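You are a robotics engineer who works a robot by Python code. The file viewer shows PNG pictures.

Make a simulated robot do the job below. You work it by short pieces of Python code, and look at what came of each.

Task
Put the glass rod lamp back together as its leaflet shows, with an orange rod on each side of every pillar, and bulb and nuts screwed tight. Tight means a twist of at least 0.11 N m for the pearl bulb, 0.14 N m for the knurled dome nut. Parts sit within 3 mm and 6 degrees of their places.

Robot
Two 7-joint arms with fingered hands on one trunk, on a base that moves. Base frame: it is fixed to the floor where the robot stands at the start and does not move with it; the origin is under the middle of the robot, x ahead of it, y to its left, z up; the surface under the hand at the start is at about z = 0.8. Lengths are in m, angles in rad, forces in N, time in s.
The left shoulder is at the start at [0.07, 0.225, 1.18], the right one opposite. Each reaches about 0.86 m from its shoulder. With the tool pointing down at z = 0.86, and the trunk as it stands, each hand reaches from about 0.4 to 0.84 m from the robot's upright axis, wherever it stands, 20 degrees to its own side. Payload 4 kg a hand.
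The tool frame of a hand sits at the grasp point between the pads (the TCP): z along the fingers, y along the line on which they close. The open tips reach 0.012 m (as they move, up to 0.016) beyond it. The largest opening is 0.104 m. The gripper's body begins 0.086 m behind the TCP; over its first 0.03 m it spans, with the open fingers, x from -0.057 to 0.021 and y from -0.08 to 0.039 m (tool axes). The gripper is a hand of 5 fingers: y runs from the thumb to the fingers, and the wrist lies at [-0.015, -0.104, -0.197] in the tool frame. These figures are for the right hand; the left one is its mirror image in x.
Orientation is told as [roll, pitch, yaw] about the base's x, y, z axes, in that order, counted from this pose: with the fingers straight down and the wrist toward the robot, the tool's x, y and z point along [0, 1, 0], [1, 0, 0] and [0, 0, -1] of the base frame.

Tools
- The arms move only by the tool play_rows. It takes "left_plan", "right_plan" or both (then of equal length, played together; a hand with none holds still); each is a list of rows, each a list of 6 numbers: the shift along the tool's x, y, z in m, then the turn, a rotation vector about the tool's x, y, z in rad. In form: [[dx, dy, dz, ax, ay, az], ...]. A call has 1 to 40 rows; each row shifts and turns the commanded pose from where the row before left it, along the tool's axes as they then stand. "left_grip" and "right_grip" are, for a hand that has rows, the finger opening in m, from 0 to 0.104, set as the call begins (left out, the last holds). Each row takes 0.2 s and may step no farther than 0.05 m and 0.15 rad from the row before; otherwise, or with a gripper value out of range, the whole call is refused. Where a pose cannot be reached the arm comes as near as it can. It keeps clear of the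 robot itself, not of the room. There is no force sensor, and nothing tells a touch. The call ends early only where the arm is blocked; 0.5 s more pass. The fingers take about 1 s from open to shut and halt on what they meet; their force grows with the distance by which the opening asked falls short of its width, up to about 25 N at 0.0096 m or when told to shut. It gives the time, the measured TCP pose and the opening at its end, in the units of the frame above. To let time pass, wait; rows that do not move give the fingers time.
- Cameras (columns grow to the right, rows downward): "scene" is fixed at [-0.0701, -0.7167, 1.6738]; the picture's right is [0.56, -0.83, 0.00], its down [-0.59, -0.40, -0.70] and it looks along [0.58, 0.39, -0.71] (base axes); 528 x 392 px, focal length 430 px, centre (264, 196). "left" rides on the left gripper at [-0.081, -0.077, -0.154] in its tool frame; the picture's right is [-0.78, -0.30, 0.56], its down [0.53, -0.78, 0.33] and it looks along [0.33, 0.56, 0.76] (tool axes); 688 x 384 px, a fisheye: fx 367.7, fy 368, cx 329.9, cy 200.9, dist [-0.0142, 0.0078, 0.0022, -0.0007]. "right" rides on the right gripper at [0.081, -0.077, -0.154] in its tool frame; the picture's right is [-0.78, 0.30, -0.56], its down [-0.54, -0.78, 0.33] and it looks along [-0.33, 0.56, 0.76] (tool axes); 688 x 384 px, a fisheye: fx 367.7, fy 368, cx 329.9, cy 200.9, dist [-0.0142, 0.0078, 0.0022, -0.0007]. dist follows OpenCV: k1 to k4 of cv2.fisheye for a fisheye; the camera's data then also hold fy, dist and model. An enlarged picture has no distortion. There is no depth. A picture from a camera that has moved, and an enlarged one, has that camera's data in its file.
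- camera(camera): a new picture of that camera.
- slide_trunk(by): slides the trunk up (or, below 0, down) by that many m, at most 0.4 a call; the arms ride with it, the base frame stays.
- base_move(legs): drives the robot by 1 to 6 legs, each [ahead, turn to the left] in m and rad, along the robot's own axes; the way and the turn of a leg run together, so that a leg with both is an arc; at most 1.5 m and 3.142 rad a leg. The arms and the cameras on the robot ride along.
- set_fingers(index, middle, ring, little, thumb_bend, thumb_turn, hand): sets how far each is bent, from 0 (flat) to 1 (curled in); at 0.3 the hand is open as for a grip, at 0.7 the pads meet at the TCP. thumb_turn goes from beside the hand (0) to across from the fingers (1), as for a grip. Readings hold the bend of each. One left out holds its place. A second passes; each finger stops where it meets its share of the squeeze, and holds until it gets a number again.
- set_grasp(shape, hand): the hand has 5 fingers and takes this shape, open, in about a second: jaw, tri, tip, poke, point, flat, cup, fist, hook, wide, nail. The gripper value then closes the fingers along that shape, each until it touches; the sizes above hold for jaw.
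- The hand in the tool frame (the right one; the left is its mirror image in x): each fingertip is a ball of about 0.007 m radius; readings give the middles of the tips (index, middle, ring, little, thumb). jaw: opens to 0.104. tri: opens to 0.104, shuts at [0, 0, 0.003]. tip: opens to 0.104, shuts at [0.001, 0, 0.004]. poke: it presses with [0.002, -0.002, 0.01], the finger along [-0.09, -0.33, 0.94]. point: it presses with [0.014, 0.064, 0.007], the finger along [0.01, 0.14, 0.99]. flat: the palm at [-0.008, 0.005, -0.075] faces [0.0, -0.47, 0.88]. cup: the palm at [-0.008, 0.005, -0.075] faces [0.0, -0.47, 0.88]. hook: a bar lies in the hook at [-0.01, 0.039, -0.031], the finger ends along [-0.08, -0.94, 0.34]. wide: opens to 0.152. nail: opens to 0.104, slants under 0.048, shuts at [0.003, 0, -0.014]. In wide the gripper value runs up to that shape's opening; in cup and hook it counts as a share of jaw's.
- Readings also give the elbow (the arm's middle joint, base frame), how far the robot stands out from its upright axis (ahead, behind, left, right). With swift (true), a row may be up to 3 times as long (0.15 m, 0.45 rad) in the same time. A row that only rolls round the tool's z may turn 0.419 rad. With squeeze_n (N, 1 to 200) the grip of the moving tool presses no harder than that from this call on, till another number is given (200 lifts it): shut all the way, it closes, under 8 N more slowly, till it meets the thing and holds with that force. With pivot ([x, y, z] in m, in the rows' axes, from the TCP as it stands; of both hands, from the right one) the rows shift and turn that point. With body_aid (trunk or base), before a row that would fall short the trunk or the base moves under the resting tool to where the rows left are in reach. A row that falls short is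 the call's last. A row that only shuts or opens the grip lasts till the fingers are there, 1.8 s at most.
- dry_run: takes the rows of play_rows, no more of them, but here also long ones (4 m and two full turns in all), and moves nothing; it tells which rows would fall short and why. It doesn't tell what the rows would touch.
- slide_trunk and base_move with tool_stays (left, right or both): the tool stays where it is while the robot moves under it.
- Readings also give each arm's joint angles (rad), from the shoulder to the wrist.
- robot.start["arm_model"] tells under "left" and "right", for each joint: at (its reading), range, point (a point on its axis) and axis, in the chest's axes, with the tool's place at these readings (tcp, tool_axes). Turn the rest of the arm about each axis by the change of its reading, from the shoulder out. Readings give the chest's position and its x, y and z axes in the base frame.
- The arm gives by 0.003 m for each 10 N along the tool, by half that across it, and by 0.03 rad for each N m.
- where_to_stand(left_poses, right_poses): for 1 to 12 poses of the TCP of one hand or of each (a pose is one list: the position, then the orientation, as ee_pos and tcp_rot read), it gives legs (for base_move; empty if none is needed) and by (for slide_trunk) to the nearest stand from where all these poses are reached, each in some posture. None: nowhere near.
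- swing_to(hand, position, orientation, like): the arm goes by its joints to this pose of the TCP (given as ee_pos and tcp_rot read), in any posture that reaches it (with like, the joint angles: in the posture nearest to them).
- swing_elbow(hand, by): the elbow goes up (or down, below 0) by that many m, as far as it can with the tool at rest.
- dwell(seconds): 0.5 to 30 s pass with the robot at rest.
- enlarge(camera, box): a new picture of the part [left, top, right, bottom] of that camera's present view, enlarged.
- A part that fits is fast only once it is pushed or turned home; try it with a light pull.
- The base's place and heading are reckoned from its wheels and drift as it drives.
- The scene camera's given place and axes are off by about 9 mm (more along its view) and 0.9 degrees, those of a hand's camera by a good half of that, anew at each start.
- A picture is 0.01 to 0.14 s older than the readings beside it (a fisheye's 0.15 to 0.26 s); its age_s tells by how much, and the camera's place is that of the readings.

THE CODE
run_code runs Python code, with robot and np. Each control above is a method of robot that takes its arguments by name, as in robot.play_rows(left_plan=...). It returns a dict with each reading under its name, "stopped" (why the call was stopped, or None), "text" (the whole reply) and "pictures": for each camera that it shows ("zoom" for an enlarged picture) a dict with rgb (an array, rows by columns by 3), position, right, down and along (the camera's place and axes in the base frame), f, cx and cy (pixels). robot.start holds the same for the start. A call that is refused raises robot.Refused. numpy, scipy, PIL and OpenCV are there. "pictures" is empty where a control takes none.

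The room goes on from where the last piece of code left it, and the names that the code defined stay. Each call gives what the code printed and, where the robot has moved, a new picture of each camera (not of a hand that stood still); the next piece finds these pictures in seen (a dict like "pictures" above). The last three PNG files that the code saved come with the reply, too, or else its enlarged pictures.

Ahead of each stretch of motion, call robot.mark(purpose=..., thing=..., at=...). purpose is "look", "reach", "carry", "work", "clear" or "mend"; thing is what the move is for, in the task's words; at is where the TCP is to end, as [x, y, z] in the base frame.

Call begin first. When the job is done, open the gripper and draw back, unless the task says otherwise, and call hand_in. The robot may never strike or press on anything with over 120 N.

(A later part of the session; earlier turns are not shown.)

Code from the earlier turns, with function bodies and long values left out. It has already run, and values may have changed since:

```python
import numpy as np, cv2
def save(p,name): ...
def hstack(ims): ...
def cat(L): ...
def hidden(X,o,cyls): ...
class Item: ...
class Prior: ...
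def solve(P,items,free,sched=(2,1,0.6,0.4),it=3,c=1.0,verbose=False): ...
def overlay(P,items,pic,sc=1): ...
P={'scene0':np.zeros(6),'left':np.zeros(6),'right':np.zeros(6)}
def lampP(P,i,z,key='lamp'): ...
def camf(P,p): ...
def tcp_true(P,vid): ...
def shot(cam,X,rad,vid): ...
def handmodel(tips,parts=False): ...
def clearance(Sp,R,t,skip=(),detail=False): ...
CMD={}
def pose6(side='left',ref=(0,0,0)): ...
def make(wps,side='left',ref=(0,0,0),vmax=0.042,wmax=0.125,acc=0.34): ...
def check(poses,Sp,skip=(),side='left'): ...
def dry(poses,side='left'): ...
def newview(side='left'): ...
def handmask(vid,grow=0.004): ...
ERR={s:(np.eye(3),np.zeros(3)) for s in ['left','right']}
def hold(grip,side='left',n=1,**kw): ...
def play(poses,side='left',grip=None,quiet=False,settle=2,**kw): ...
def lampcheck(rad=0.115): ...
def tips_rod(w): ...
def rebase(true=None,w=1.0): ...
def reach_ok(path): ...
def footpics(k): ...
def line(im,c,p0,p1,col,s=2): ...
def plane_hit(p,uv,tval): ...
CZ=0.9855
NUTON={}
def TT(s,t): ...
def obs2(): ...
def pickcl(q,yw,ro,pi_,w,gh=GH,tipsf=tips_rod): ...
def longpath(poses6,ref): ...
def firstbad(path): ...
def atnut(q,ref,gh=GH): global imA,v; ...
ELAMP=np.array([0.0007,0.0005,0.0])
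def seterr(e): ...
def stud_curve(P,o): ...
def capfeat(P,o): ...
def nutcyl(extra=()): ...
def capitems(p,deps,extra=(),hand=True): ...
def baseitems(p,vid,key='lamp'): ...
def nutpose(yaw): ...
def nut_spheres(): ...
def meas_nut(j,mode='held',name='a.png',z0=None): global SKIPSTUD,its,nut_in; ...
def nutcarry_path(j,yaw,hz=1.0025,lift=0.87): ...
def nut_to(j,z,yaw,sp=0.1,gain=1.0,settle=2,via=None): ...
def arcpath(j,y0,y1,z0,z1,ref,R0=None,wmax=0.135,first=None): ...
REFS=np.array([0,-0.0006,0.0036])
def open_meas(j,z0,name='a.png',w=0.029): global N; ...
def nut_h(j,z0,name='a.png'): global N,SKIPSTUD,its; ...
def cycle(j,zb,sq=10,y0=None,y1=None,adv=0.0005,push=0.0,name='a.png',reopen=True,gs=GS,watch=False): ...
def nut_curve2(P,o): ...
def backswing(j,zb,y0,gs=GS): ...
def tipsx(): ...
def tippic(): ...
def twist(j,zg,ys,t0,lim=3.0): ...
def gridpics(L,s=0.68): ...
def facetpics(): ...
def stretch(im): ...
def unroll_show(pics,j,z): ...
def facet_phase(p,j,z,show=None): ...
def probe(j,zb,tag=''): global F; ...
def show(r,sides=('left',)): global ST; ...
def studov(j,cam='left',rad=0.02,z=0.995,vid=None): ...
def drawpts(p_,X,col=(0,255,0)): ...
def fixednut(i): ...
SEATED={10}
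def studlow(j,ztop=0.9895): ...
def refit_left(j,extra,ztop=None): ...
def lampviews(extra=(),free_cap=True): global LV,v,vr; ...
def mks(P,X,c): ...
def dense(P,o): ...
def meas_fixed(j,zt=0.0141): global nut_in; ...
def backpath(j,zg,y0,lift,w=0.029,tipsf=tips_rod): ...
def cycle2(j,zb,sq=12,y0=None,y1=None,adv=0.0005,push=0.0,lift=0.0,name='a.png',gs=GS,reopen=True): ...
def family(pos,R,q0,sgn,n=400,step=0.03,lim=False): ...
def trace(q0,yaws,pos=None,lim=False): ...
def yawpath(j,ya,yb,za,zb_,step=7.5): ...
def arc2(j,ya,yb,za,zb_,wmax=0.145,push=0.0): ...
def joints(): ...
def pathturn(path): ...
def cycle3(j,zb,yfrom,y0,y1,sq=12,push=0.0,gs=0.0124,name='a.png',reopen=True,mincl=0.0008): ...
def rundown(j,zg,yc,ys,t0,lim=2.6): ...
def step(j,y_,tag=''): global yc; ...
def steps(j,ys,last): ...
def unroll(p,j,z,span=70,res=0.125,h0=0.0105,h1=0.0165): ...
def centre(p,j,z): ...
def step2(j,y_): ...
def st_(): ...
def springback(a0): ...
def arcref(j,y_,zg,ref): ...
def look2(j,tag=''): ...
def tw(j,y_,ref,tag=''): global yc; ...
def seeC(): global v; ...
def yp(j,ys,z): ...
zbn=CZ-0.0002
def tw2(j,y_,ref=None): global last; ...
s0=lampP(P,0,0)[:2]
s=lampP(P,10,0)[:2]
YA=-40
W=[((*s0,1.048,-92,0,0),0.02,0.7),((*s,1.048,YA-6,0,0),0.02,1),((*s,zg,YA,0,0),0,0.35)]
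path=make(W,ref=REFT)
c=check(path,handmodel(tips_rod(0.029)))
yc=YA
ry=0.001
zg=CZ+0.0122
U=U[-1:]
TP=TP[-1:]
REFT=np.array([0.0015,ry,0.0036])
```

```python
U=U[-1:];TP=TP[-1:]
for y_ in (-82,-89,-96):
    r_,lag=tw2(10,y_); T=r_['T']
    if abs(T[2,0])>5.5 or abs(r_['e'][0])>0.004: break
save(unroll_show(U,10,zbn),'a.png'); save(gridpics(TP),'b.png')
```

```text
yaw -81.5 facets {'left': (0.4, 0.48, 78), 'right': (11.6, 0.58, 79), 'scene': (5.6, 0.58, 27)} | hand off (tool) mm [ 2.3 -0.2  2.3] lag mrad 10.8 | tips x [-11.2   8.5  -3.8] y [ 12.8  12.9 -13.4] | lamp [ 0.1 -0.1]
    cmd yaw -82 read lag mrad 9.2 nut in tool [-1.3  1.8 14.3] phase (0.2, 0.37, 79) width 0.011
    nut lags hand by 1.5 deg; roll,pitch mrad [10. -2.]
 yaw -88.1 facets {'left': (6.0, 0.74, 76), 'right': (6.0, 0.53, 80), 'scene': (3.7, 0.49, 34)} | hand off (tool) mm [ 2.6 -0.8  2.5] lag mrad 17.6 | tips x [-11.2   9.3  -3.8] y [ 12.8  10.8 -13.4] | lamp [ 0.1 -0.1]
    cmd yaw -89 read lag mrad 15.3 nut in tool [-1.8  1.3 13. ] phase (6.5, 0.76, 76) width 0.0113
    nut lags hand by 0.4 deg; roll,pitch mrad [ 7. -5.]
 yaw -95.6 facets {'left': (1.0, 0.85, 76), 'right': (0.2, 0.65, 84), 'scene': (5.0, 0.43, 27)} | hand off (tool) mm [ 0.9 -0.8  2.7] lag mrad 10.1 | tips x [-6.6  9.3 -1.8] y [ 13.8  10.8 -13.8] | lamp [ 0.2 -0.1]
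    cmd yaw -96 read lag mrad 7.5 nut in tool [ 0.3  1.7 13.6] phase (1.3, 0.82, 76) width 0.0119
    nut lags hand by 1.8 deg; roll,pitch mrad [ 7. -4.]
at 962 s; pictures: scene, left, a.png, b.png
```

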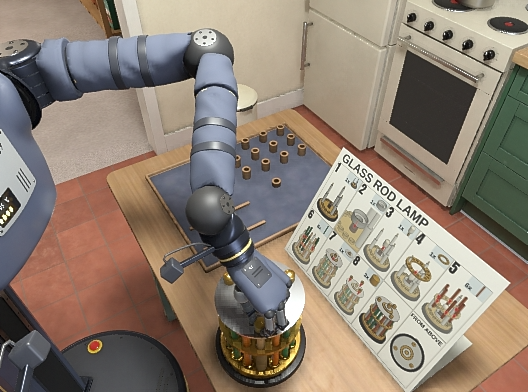

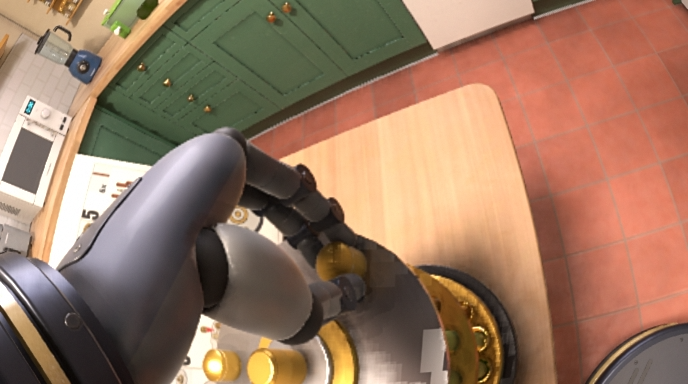

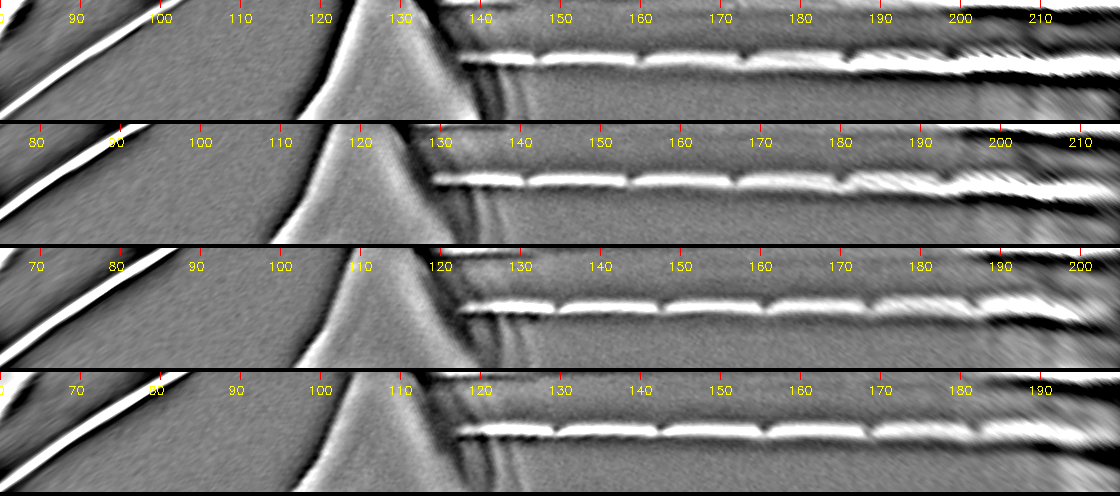

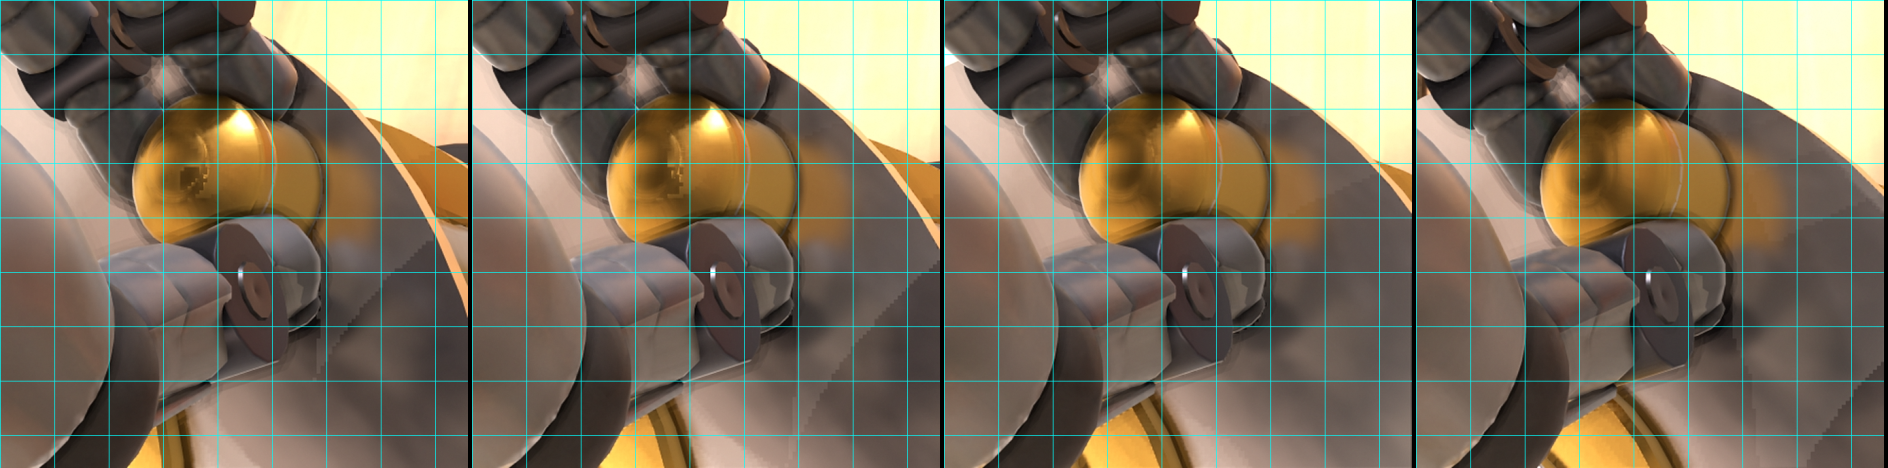

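```python
U=U[-1:];TP=TP[-1:]
for y_ in (-103,-110,-117):
    r_,lag=tw2(10,y_); T=r_['T']
    if abs(T[2,0])>5.5 or abs(r_['e'][0])>0.004: break
print(joints())
save(unroll_show(U,10,zbn),'a.png'); save(gridpics(TP),'b.png')
```

```text
yaw -102.6 facets {'left': (0.5, 0.45, 84), 'right': (11.2, 0.7, 90), 'scene': (0.7, 0.6, 33)} | hand off (tool) mm [ 1.7 -0.4  2.6] lag mrad 10.4 | tips x [-6.6 10.3  0.6] y [ 13.8  10.6 -13.8] | lamp [ 0.  -0.1]
    cmd yaw -103 read lag mrad 6.7 nut in tool [-0.7  1.3 13.2] phase (0.2, 0.47, 84) width 0.0116
    nut lags hand by 5.9 deg; roll,pitch mrad [ 5. -4.]
 yaw -109.8 facets {'left': (12.3, 0.64, 93), 'right': (11.9, 0.68, 87), 'scene': (1.1, 0.35, 40)} | hand off (tool) mm [3.2 4.6 1.2] lag mrad 6.3 | tips x [-7.7  9.9 11.7] y [9.8 9.  5.4] | lamp [ 0.1 -0. ]
    cmd yaw -110 read lag mrad 3.9 nut in tool [-2.  -3.7 14.3] phase (12.7, 0.62, 94) width 0.0039
    nut lags hand by 6.6 deg; roll,pitch mrad [ 3. -5.]
([1.66, 0.26, -1.91, 1.7, -2.02, 0.73, -2.32], [0.5047, -0.2175, 1.2949])
at 964 s; pictures: scene, left, a.png, b.png
```

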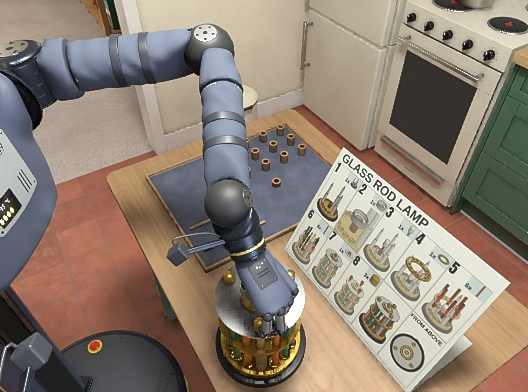

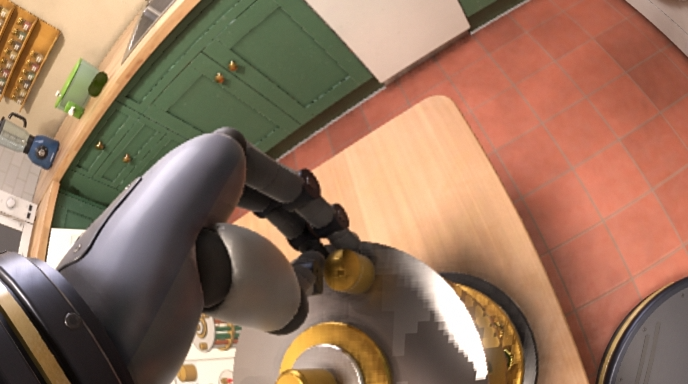

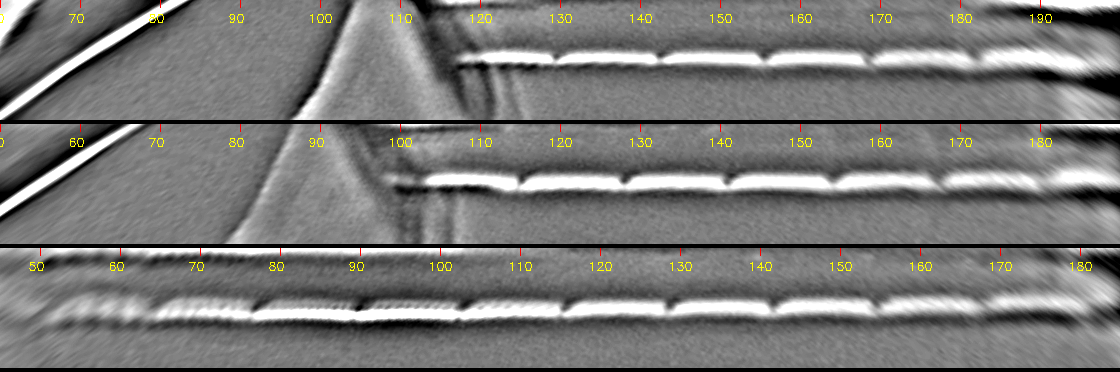

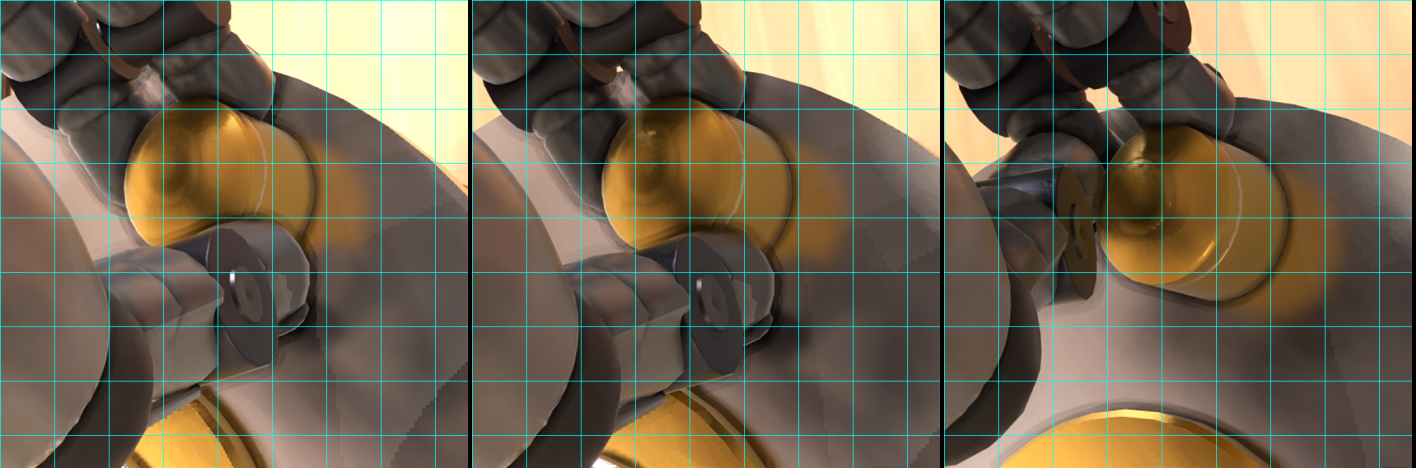

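```python
robot.mark(purpose='clear',thing='first dome nut',at=[0.239,-0.514,1.06])
play(arcref(10,yc,CZ+0.0135,np.array([-0.002,-0.001,0.0036])),grip=0.036,squeeze_n=10,settle=5,quiet=True); print(tipsx(),ST['left_ee_pos'])
r_=look2(10,'open'); zb=nut_h(10,zbn); SEATED.add(10)
```

```text
[[ -8.5  24.3   3.8]
 [  8.6  25.1   4. ]
 [  0.6 -26.2   2.9]] [0.241, -0.5151, 1.0013]
open yaw -109.9 facets {'left': (12.6, 0.47, 113), 'right': (12.2, 0.62, 130), 'scene': (12.1, 0.44, 53)} | hand off (tool) mm [-0.6 -1.3 -0.5] lag mrad 5.7 | tips x [-8.5  8.6  0.6] y [ 24.3  25.1 -26.2] | lamp [ 0. -0.]
    cmd yaw -110 read lag mrad 1.9 nut in tool [-1.7  0.2 16.2] phase (0.3, 0.35, 114) width 0.0369
nut 10 over cap -0.47 {'scene': (22, -0.73), 'right': (69, -0.44), 'left': (80, -0.35)} fits [0.33 0.29 0.16] lamp [ 0. -0.] cap [-0.6 -0.5 -0.2]
at 966 s; pictures: scene, right, left, a.png
```

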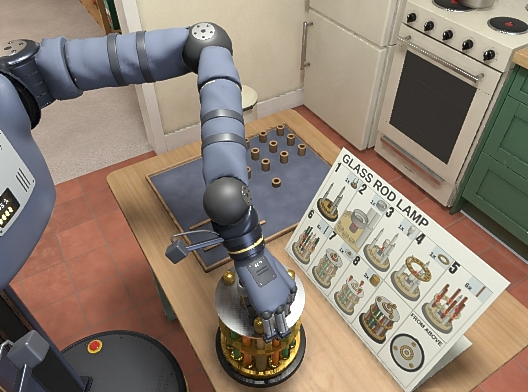

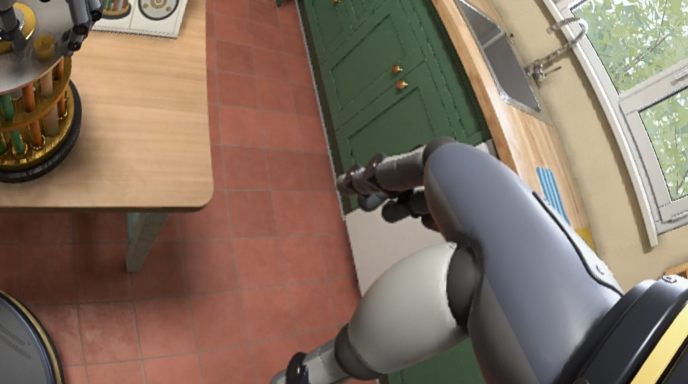

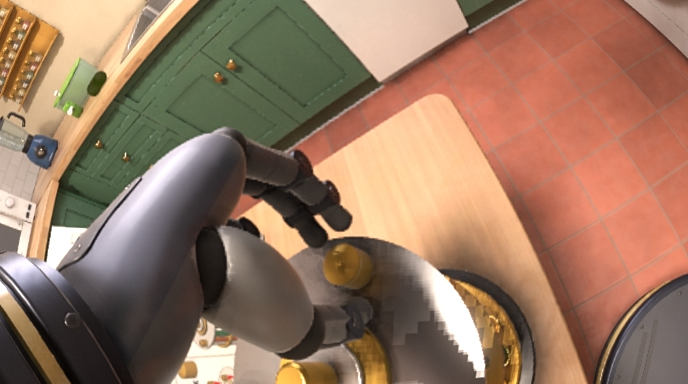

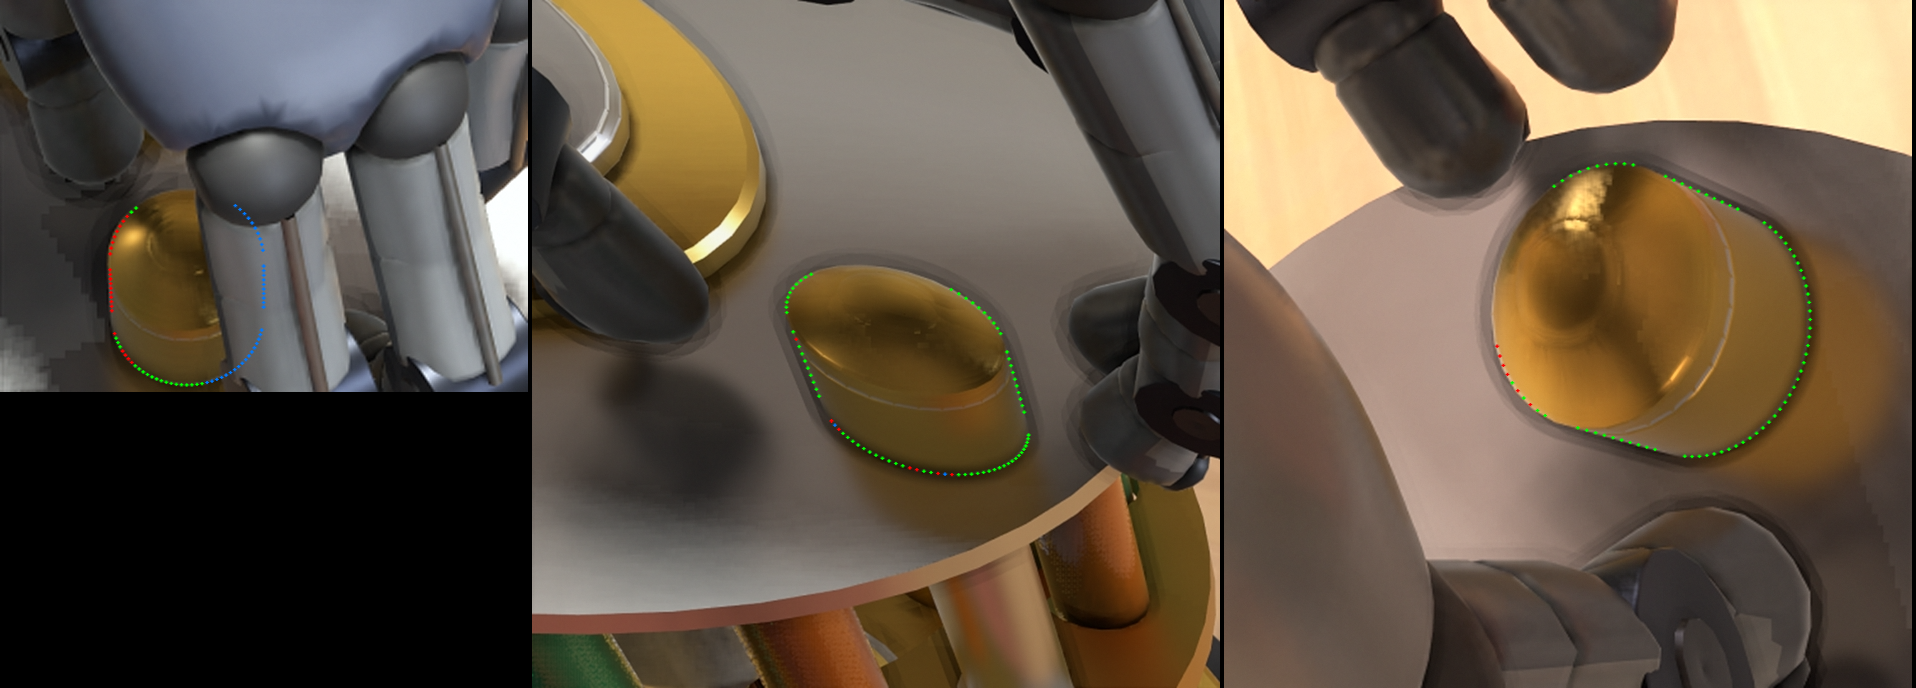

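```python
def hop(j0,j1,yto,ref,zg):
    obs2(); seterr(ELAMP); a_=lampP(P,j0,0)[:2]; b_=lampP(P,j1,0)[:2]; d_=yto-yc
    W=[((*a_,1.048,yc+0.06*d_,0,0),0.02,0.7),((*b_,1.048,yto-0.08*d_,0,0),0.02,1),((*b_,zg,yto,0,0),0,0.35)]
    path=make(W,ref=ref); c=check(path,handmodel(tips_rod(0.031))); assert c>0.0015 and reach_ok(path) and abs(pathturn(path)-d_)<3; return path
zg=CZ+0.0103; YS=-58; path=hop(10,0,YS,np.array([-0.0005,0,0.0036]),zg); s=lampP(P,0,0)[:2]
robot.mark(purpose='reach',thing='third dome nut',at=[float(s[0]),float(s[1]),0.999])
play(path,grip=0.030,settle=2,quiet=True); yc=YS; U=[];TP=[]; SEATED.discard(0); SKIPSTUD=0
r_,last=look2(0,'open'); save(gridpics(TP),'a.png')
```

```text
rows 14 min clearance mm 2.9 lampbody row 13
open yaw -58.0 facets {'left': (9.1, 0.05, 44), 'scene': (1.5, 0.07, 50)} | hand off (tool) mm [ 0.2 -1.   0.8] lag mrad 1.7 | tips x [-7.9  9.1 -0.5] y [ 22.3  22.4 -22.3] | lamp [ 0. -0.]
    cmd yaw -58 read lag mrad -0.7 nut in tool [-1.6  1.  13.6] phase (10.7, 0.08, 45) width 0.0297
at 969 s; pictures: scene, left, a.png
```

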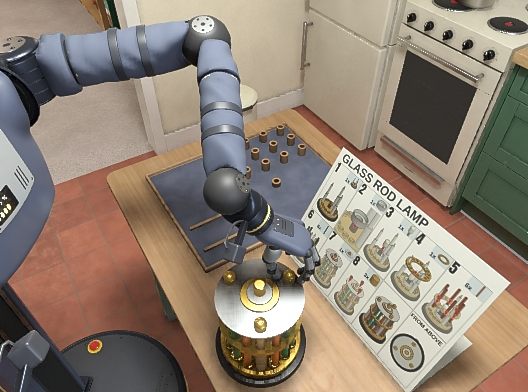

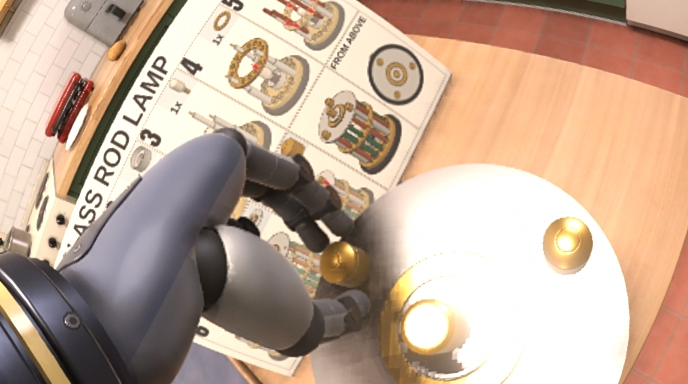

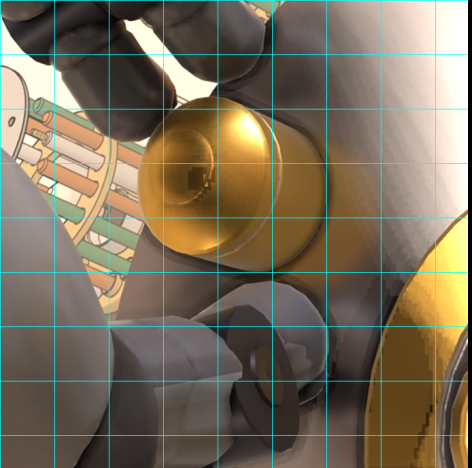

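```python
def finaltwist(j,ys,ry=0.0):
    global zg,last,REFT
    hold(0.0,squeeze_n=25,settle=3,quiet=True); r_,last=look2(j,'grip'); zg=CZ+0.0120; REFT=np.array([0.001,ry,0.0036]); tmin=0
    for y_ in ys:
        r_,lag=tw2(j,y_); T=r_['T']; wl=(ST['left_tcp_rot'][2]-np.radians(yc))*1e3
        if T[2,0]>max(tmin+1.8,-2.5) and tmin<-2.5: print('slip'); break
        if abs(T[2,0])>5.5 or T[2,0]>1.8 or abs(r_['e'][0])>0.0045 or wl>13: print('limit'); break
        tmin=min(tmin,T[2,0])
    save(unroll_show(U,j,zbn),'a.png'); save(gridpics(TP[-4:]),'b.png')
robot.mark(purpose='work',thing='third dome nut',at=[float(s[0]),float(s[1]),1.0]); U=[];TP=[]
finaltwist(0,(-76,-84,-92,-100))
```

```text
grip yaw -58.0 facets {'left': (7.6, 0.16, 62), 'scene': (1.1, 0.16, 38)} | hand off (tool) mm [ 0.8 -1.4  0.8] lag mrad 1.8 | tips x [-9.3  9.2  0.2] y [ 12.7  11.5 -15. ] | lamp [ 0.1 -0. ]
    cmd yaw -58 read lag mrad -0.7 nut in tool [-1.7  0.9 13.7] phase (8.1, 0.23, 62) width 0.0144
 yaw -75.5 facets {'left': (12.8, 0.89, 44), 'scene': (4.0, 0.35, 23)} | hand off (tool) mm [4.  1.2 1.7] lag mrad 8.4 | tips x [-9.5 10.2 -2.1] y [ 12.3   8.2 -14.3] | lamp [-1.3 -0.3]
    cmd yaw -76 read lag mrad 8.5 nut in tool [-5.  -0.1 14.2] phase (0.5, 0.63, 84) width 0.0104
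    nut lags hand by -2.5 deg; roll,pitch mrad [6. 1.]
 yaw -83.7 facets {'left': (0.6, 0.93, 43), 'scene': (2.6, 0.12, 31)} | hand off (tool) mm [2.4 0.3 2.5] lag mrad 4.5 | tips x [-15.1  10.   -2.1] y [ 11.4   8.6 -12.2] | lamp [-1.9 -0.1]
    cmd yaw -84 read lag mrad 5.1 nut in tool [-3.3  1.2 12.7] phase (3.9, 0.81, 64) width 0.0085
    nut lags hand by -1.5 deg; roll,pitch mrad [ 6. -1.]
 yaw -92.0 facets {'left': (11.0, 0.75, 24), 'scene': (0.2, 0.48, 27)} | hand off (tool) mm [2.  0.3 2. ] lag mrad 1.4 | tips x [-9.3  9.2 -2.8] y [ 16.2   6.6 -11.5] | lamp [-1.9 -0.2]
    cmd yaw -92 read lag mrad 0.7 nut in tool [-2.1  1.5 13.9] phase (7.6, 0.66, 59) width 0.0089
    nut lags hand by -1.2 deg; roll,pitch mrad [ 1. -6.]
 yaw -99.4 facets {'left': (8.2, 0.44, 22), 'scene': (7.9, 0.8, 6)} | hand off (tool) mm [3.5 3.  2.9] lag mrad 10.4 | tips x [-7.9  8.9 -2.4] y [ 16.8   6.3 -11.4] | lamp [-0.3  1.9]
    cmd yaw -100 read lag mrad 10.3 nut in tool [-4.  -1.2 14.3] phase (12.0, 0.87, 37) width 0.0088
    nut lags hand by -0.5 deg; roll,pitch mrad [-1. -5.]
at 978 s; pictures: scene, left, a.png, b.png
```

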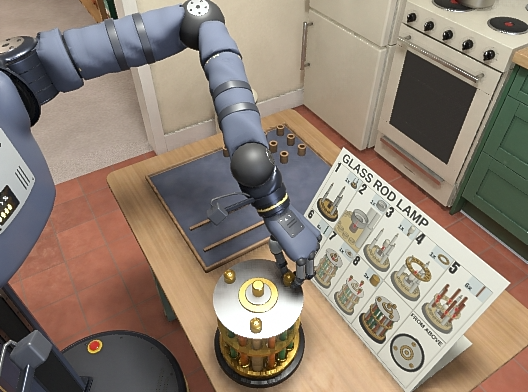

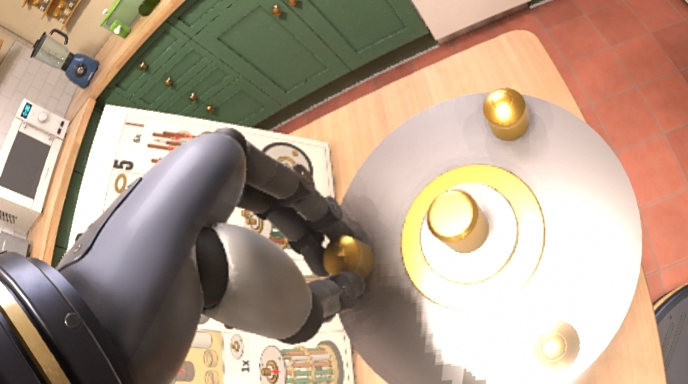

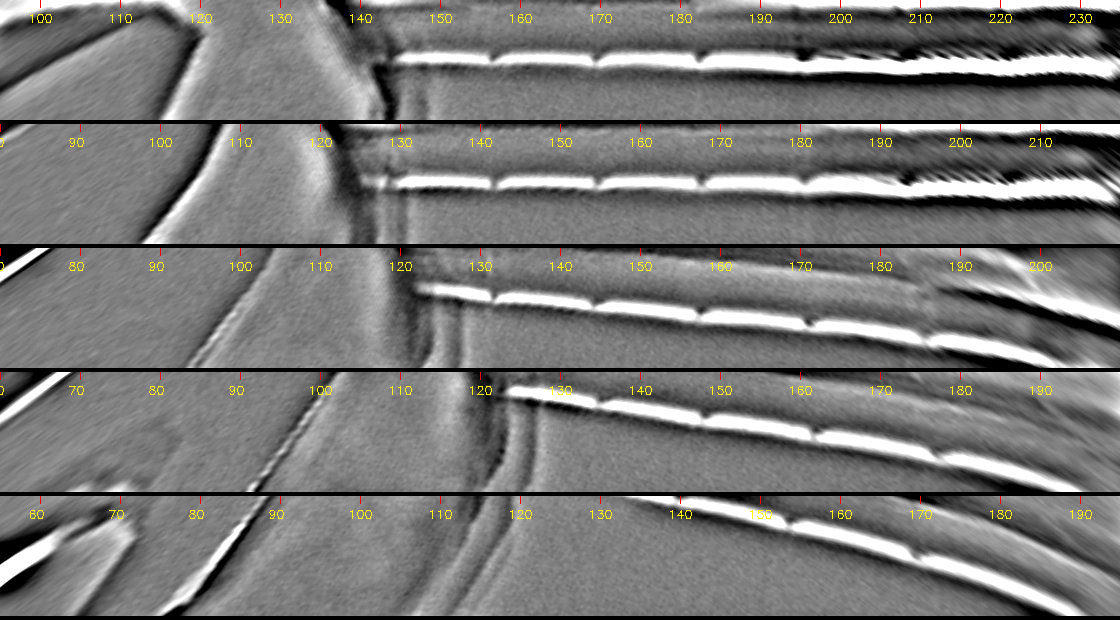

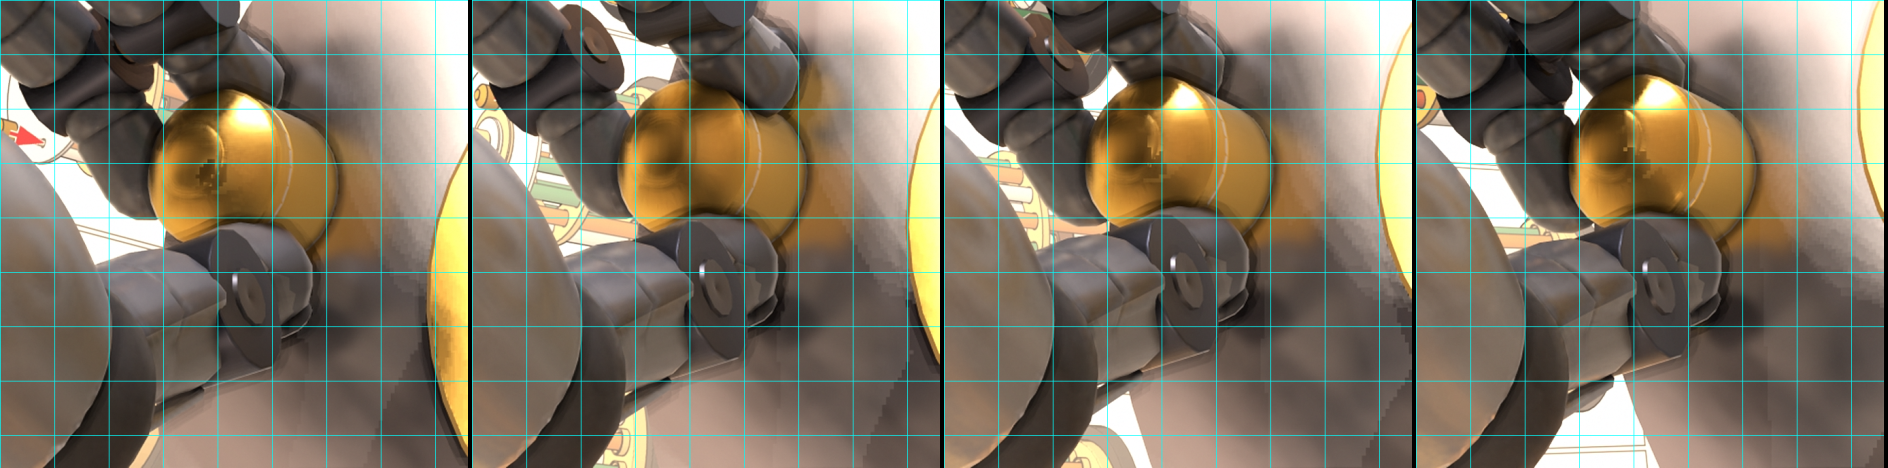

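```python
robot.mark(purpose='clear',thing='third dome nut',at=[0.35,-0.503,1.06])
hold(0.040,squeeze_n=10,settle=3,quiet=True); print(tipsx(),ST['left_ee_pos'],ST['left_tcp_rot'])
v=newview(); Lx=P['lamp'][:2]; ps=shot('scene',(*Lx,0.93),0.13,v); pl=shot('left',np.r_[lampP(P,0,0)[:2],0.997],0.04,v); save(hstack([ps['rgb'],pl['rgb']]),'a.png')
print(P['lamp'])
```

```text
[[ -7.5  26.9   3.9]
 [  8.9  27.2   3.7]
 [ -0.6 -27.9   3.2]] [0.3491, -0.5036, 1.0018] [0.002, 0.0, -1.74]
[ 0.2924 -0.4759 -0.4305]
at 980 s; pictures: scene, left, a.png
```

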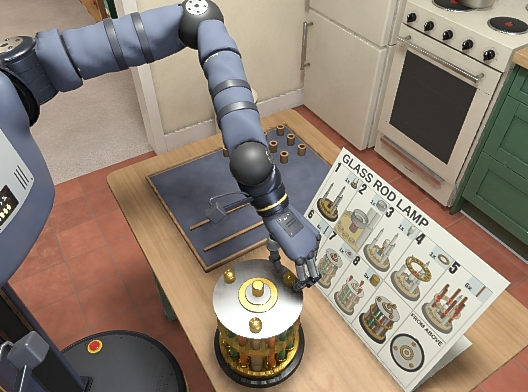

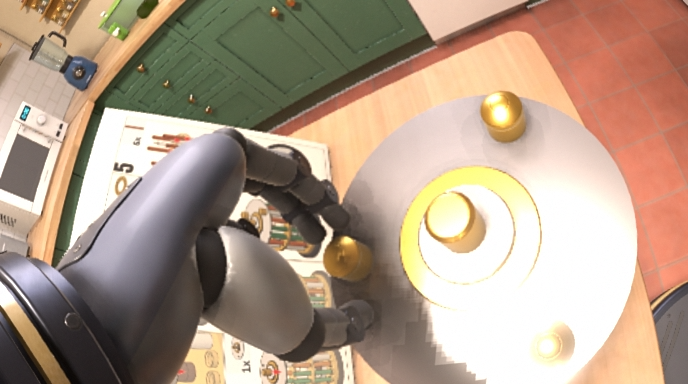

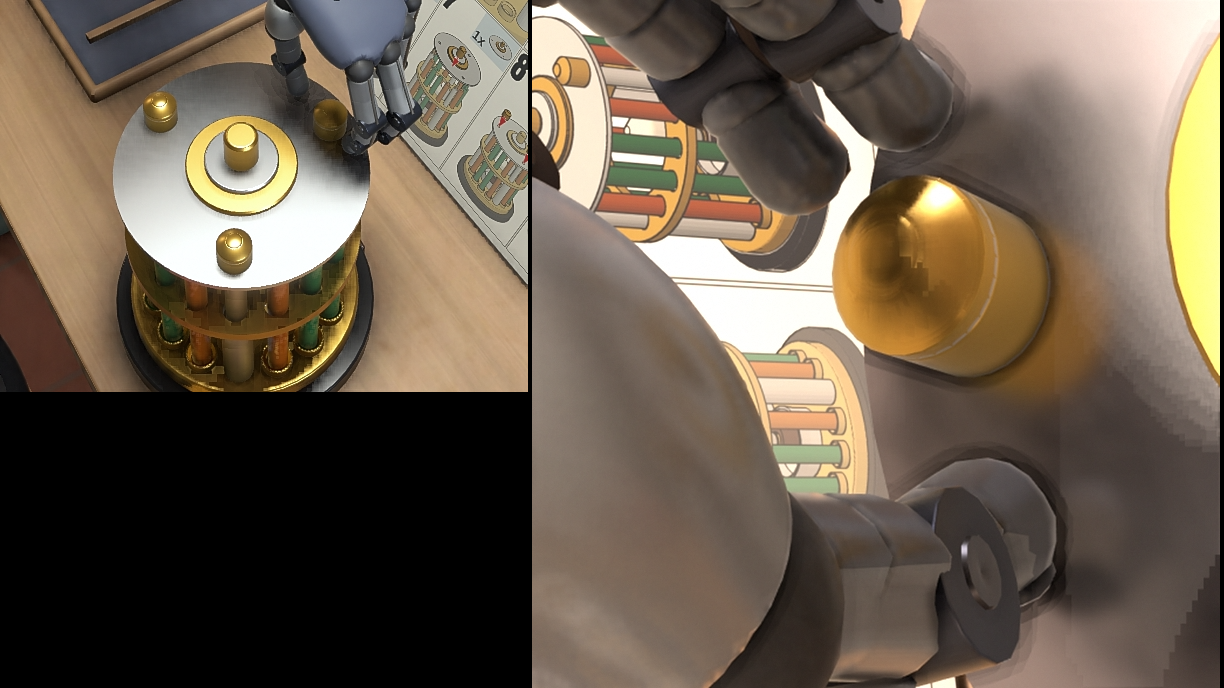

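```python
L0=P['lamp'].copy(); C0=P['lcap'].copy(); SEATED={0,5,10}
def topfeat(P,o):
    P['lcap']=np.r_[P['lamp'][:2]+C0[:2]-L0[:2],C0[2:]]
    return cat([capfeat(P,o)]+[fixednut(i)(P,o) for i in (0,5,10)])
ps=shot('scene',(*L0[:2],0.96),0.11,v); hm=handmask(v,0.003)
mk=lambda P,X,c:hm(P,X,c)&~hidden(X,c['position'],[(*P['lamp'][:2],0.0105,CZ+0.012,CZ+0.036)])
I=Item(ps,camf,topfeat,['lamp'],mask=mk); best=None
for dx in (-0.004,-0.002,0):
  for dy in (0,0.002,0.004):
    for da in (-0.09,-0.06,-0.03,0):
        P['lamp']=L0+[dx,dy,da]
        try: m=solve(P,[I],['lamp'],sched=(1.5,0.8,0.5),it=2)[1]
        except Exception: continue
        good=int((abs(I.res(P))<0.25*I.ppm).sum())
        if best is None or good>best[0]: best=(good,m,P['lamp'].copy())
P['lamp']=best[2]; I.assoc(P,0.6); P['lcap']=np.r_[P['lamp'][:2]+C0[:2]-L0[:2],C0[2:]]; d_=P['lamp']-L0; print(best[:2],'shift mm',(d_[:2]*1e3).round(1),'turn deg',round(np.degrees(d_[2]),1))
im1=overlay(P,[I],ps); p_,it_=lampcheck(); save(hstack([im1,overlay(P,[it_],p_)]),'a.png')
```

```text
(250, np.float64(0.20088995982625824)) shift mm [-2.4  1.9] turn deg -5.0
lamp shift mm/mrad [ 0.12 -0.27 -2.49] med 0.6
at 980 s; pictures: a.png
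```

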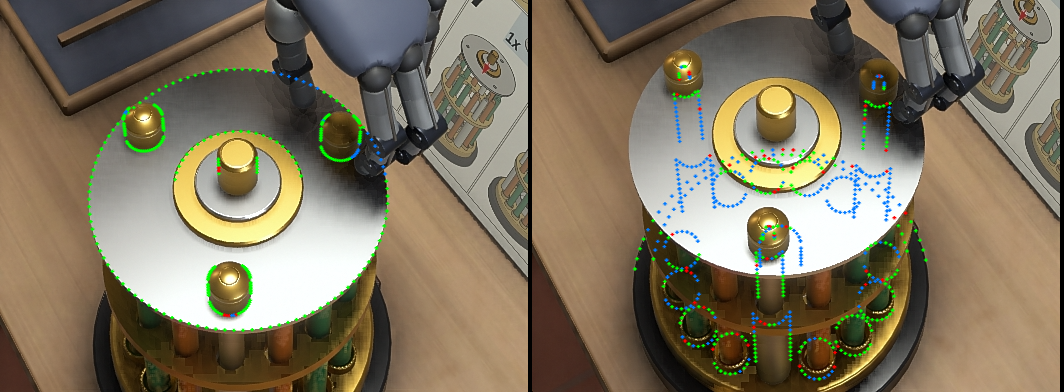

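```python
for i in (0,5,10): NUTON[i]=CZ-0.0004
obs2(); v=newview(); R,t=tcp_true(P,v); rebase(None); ERR['left']=(np.eye(3),t-CMD['left'][1]); p=pose6()
W=[((p[0],p[1],1.075,p[3]+4,0,0),0.035,0.7),((0.40,-0.27,1.10,-62,0,0),0,1)]
path=make(W); print([(float(round(c_[0]*1e3,1)),c_[1]) for c_ in (clearance(handmodel(tips_rod(0.040)),*q_) for q_ in path)])
c=min(check(path,handmodel(tips_rod(w_))) for w_ in (0.040,0.07,0.104)); assert c>0.002 and reach_ok(path)
robot.mark(purpose='clear',thing='finished lamp',at=[0.40,-0.27,1.10])
play(path,grip=0.104,settle=2)
```

```text
[(9.4, 'stud0'), (26.6, 'stud0'), (46.5, 'stud0'), (58.8, 'stud0'), (66.0, 'stud0'), (83.9, 'knob'), (95.9, 'lampbody'), (113.5, 'lampbody'), (136.2, 'lampbody'), (153.4, 'lampbody'), (161.6, 'lampbody')]
rows 11 min clearance mm 6.5 stud0 row 0
rows 11 min clearance mm 10.1 lampbody row 0
rows 11 min clearance mm 11.1 lampbody row 0
Traceback (most recent call last):
  File "code283", line 5, in <module>
    c=min(check(path,handmodel(tips_rod(w_))) for w_ in (0.040,0.07,0.104)); assert c>0.002 and reach_ok(path)
                                                                                    ^^^^^^^^^^^^^^^^^^^^^^^^^^
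AssertionError
at 980 s; pictures: scene
```

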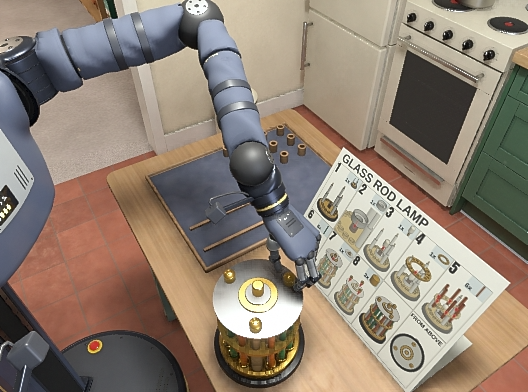

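```python
r=dry(path)
for e_ in ((0.46,-0.33,1.10,-70),(0.47,-0.30,1.08,-62),(0.45,-0.36,1.12,-80),(0.50,-0.30,1.08,-70)):
    W=[((p[0],p[1],1.075,p[3]+4,0,0),0.035,0.7),((*e_,0,0),0,1)]; pa=make(W); print(e_,reach_ok(pa),clearance(handmodel(tips_rod(0.104)),*pa[-1]),min(clearance(handmodel(tips_rod(0.104)),*q_)[0] for q_ in pa[2:]))
```

```text
left hand would fall short: row 10, 11 (row 10: joint 4 at its end (1 is at the shoulder); short by 0.02 m and 0.052 rad; the last pose is in reach with the trunk moved by -0.1 m; with body_aid the robot looks for a place from which the rows are in reach)
left fingertips at the last pose, as now bent (base frame): [[0.405, -0.297, 1.095], [0.42, -0.289, 1.095], [0.418, -0.252, 1.155], [0.427, -0.246, 1.161], [0.386, -0.245, 1.096]]
(0.46, -0.33, 1.1, -70) True (np.float64(0.15483226533795583), 'lampbody') 0.06233687646982609
(0.47, -0.3, 1.08, -62) True (np.float64(0.16596795298507222), 'leaf') 0.061257317526400366
(0.45, -0.36, 1.12, -80) True (np.float64(0.1502219700891053), 'lampbody') 0.06410768665727828
(0.5, -0.3, 1.08, -70) True (np.float64(0.1469518542505626), 'leaf') 0.06225702478730812
at 980 s; pictures: scene
```

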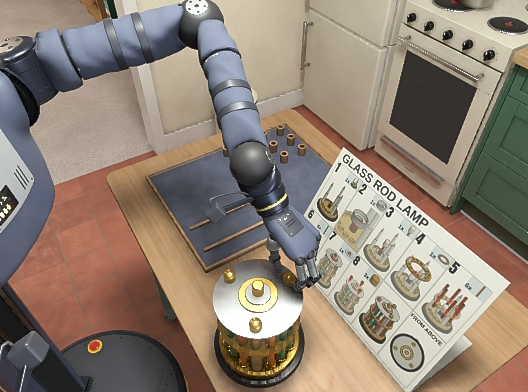

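```python
W=[((p[0],p[1],1.075,p[3]+4,0,0),0.035,0.7),((0.47,-0.30,1.08,-75,0,0),0,1)]; path=make(W)
c=min(check(path,handmodel(tips_rod(w_))) for w_ in (0.040,0.104)); assert c>0.002 and reach_ok(path)
robot.mark(purpose='clear',thing='finished lamp',at=[0.47,-0.30,1.08])
play(path,grip=0.104,settle=2)
v=newview(); vr=newview('right'); Lx=P['lamp'][:2]
pics=[shot('scene',(*Lx,0.92),0.135,v),shot('left',(*Lx,0.92),0.135,v),shot('right',(*Lx,0.91),0.125,vr)]
save(hstack([p_['rgb'] for p_ in pics]),'a.png')
```

```text
rows 11 min clearance mm 6.5 stud0 row 0
rows 11 min clearance mm 11.0 lampbody row 0
left pos [0.4682, -0.2993, 1.0787] rot deg [ -0.1   0.1 -75.2] width 0.0974 clock 982.9 stopped None
  read-plan mm [-1.8  0.7 -1.3] mrad [ 1.7  1.5 -3. ]
at 987 s; pictures: scene, left, a.png
```

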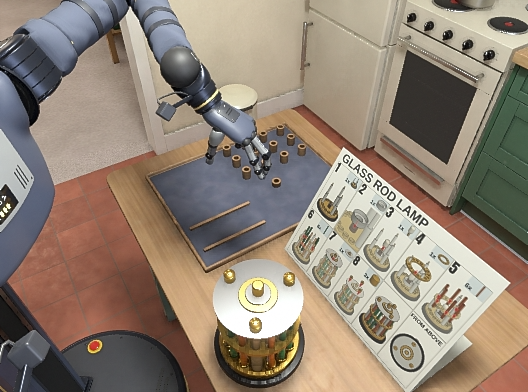

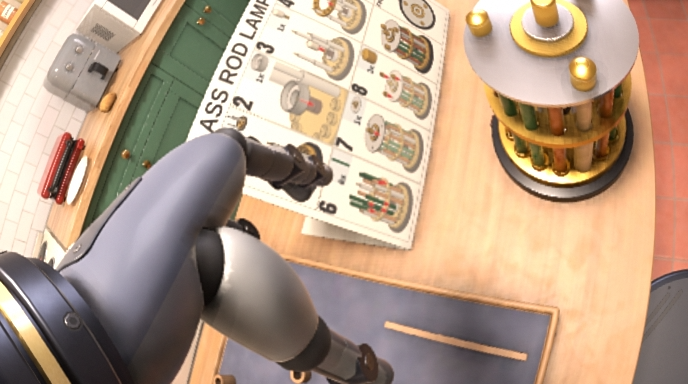

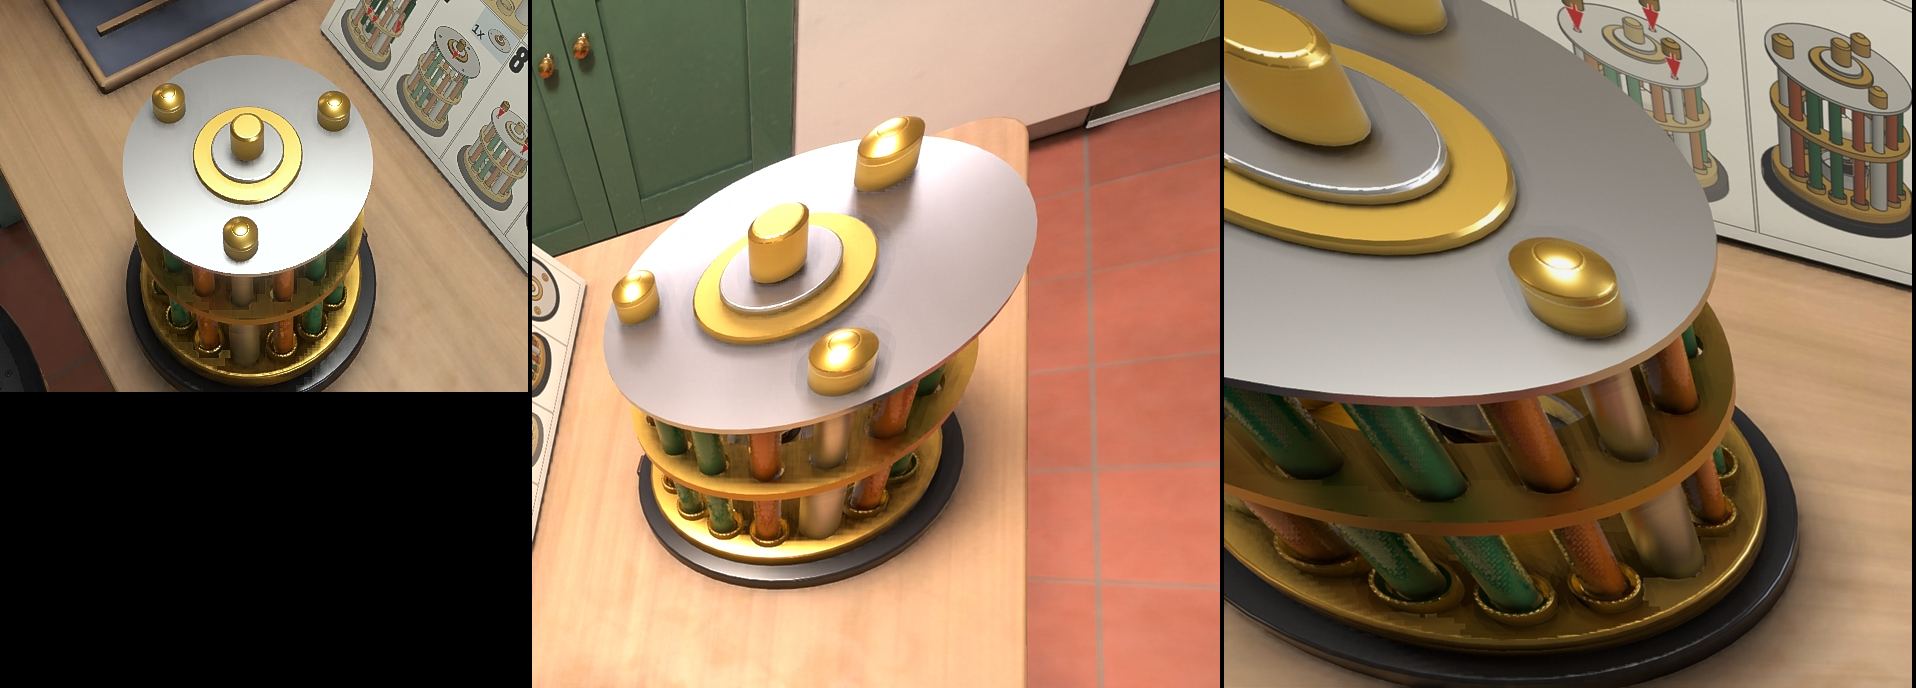

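```python
ps=shot('scene',(*Lx,0.96),0.11,v); mk=lambda P,X,c:~hidden(X,c['position'],[(*P['lamp'][:2],0.0105,CZ+0.012,CZ+0.036)])
l1=P['lamp'].copy(); I=Item(ps,camf,topfeat,['lamp'],mask=mk); m=solve(P,[I],['lamp'],sched=(1.5,0.8,0.5))[1]; P['lcap']=np.r_[P['lamp'][:2]+C0[:2]-L0[:2],C0[2:]]
print('top fit px',round(m,2),'moved since release',((P['lamp']-l1)*1e3).round(2))
P['lamp2']=P['lamp'].copy(); pb=shot('scene',(*Lx,0.9),0.125,v); ib=baseitems(pb,None,'lamp2'); l2=P['lamp'].copy()
m=solve(P,ib+[Prior(lambda P:(P['lamp2']-l2)/[0.01,0.01,1e-4],['lamp2'])],['lamp2'],sched=(2,1,0.5))[1]; print('base against top, mm',((P['lamp2']-P['lamp'])[:2]*1e3).round(2),round(m,2))
for i in (0,5,10):
    s=lampP(P,i,0)[:2]; p_=shot('scene',np.r_[s,0.995],0.028,v); h0=np.r_[s,CZ]; P['onut']=h0.copy(); J=Item(p_,camf,nut_curve2,['onut'])
    m=solve(P,[J,Prior(lambda P:(P['onut']-h0)/[0.00002,0.00002,0.005],['onut'])],['onut'],sched=(1,0.6,0.4))[1]; print('nut',i,'over cap mm',round((P['onut'][2]-CZ)*1e3,2),round(m,2))
a=robot.start['pictures']['scene']['rgb']; b=seen['scene']['rgb']; save(hstack([a,b,overlay(P,[I],ps)]),'a.png')
```

```text
top fit px 0.12 moved since release [ 0.01  0.04 -0.07]
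base against top, mm [ 0.16 -0.07] 0.13
nut 0 over cap mm -0.16 0.51
nut 5 over cap mm -0.23 0.4
nut 10 over cap mm -0.3 0.32
at 994 s; pictures: a.png
```

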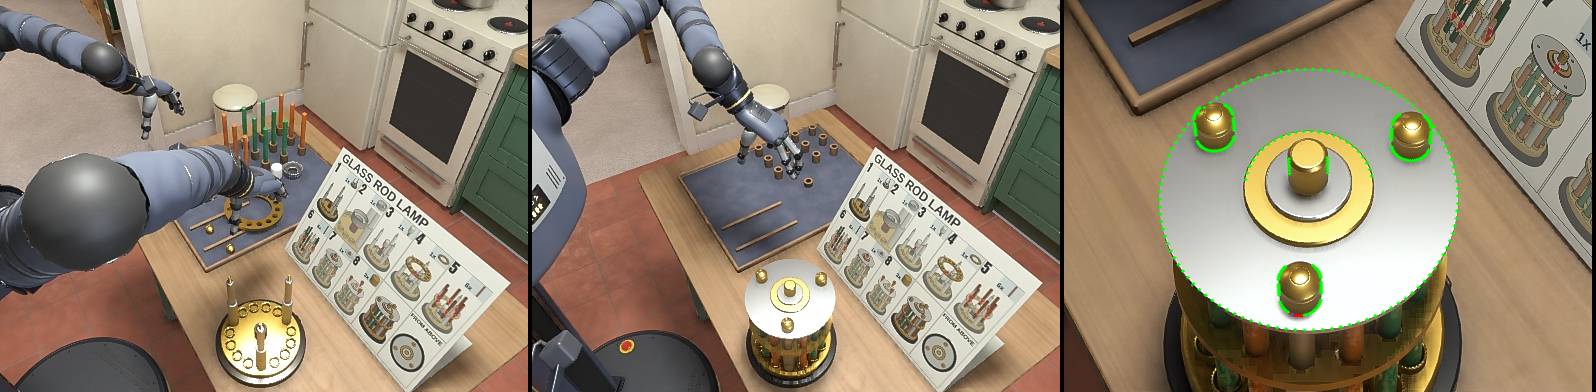

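Request:
hand_in()

```text
Handed in.
```

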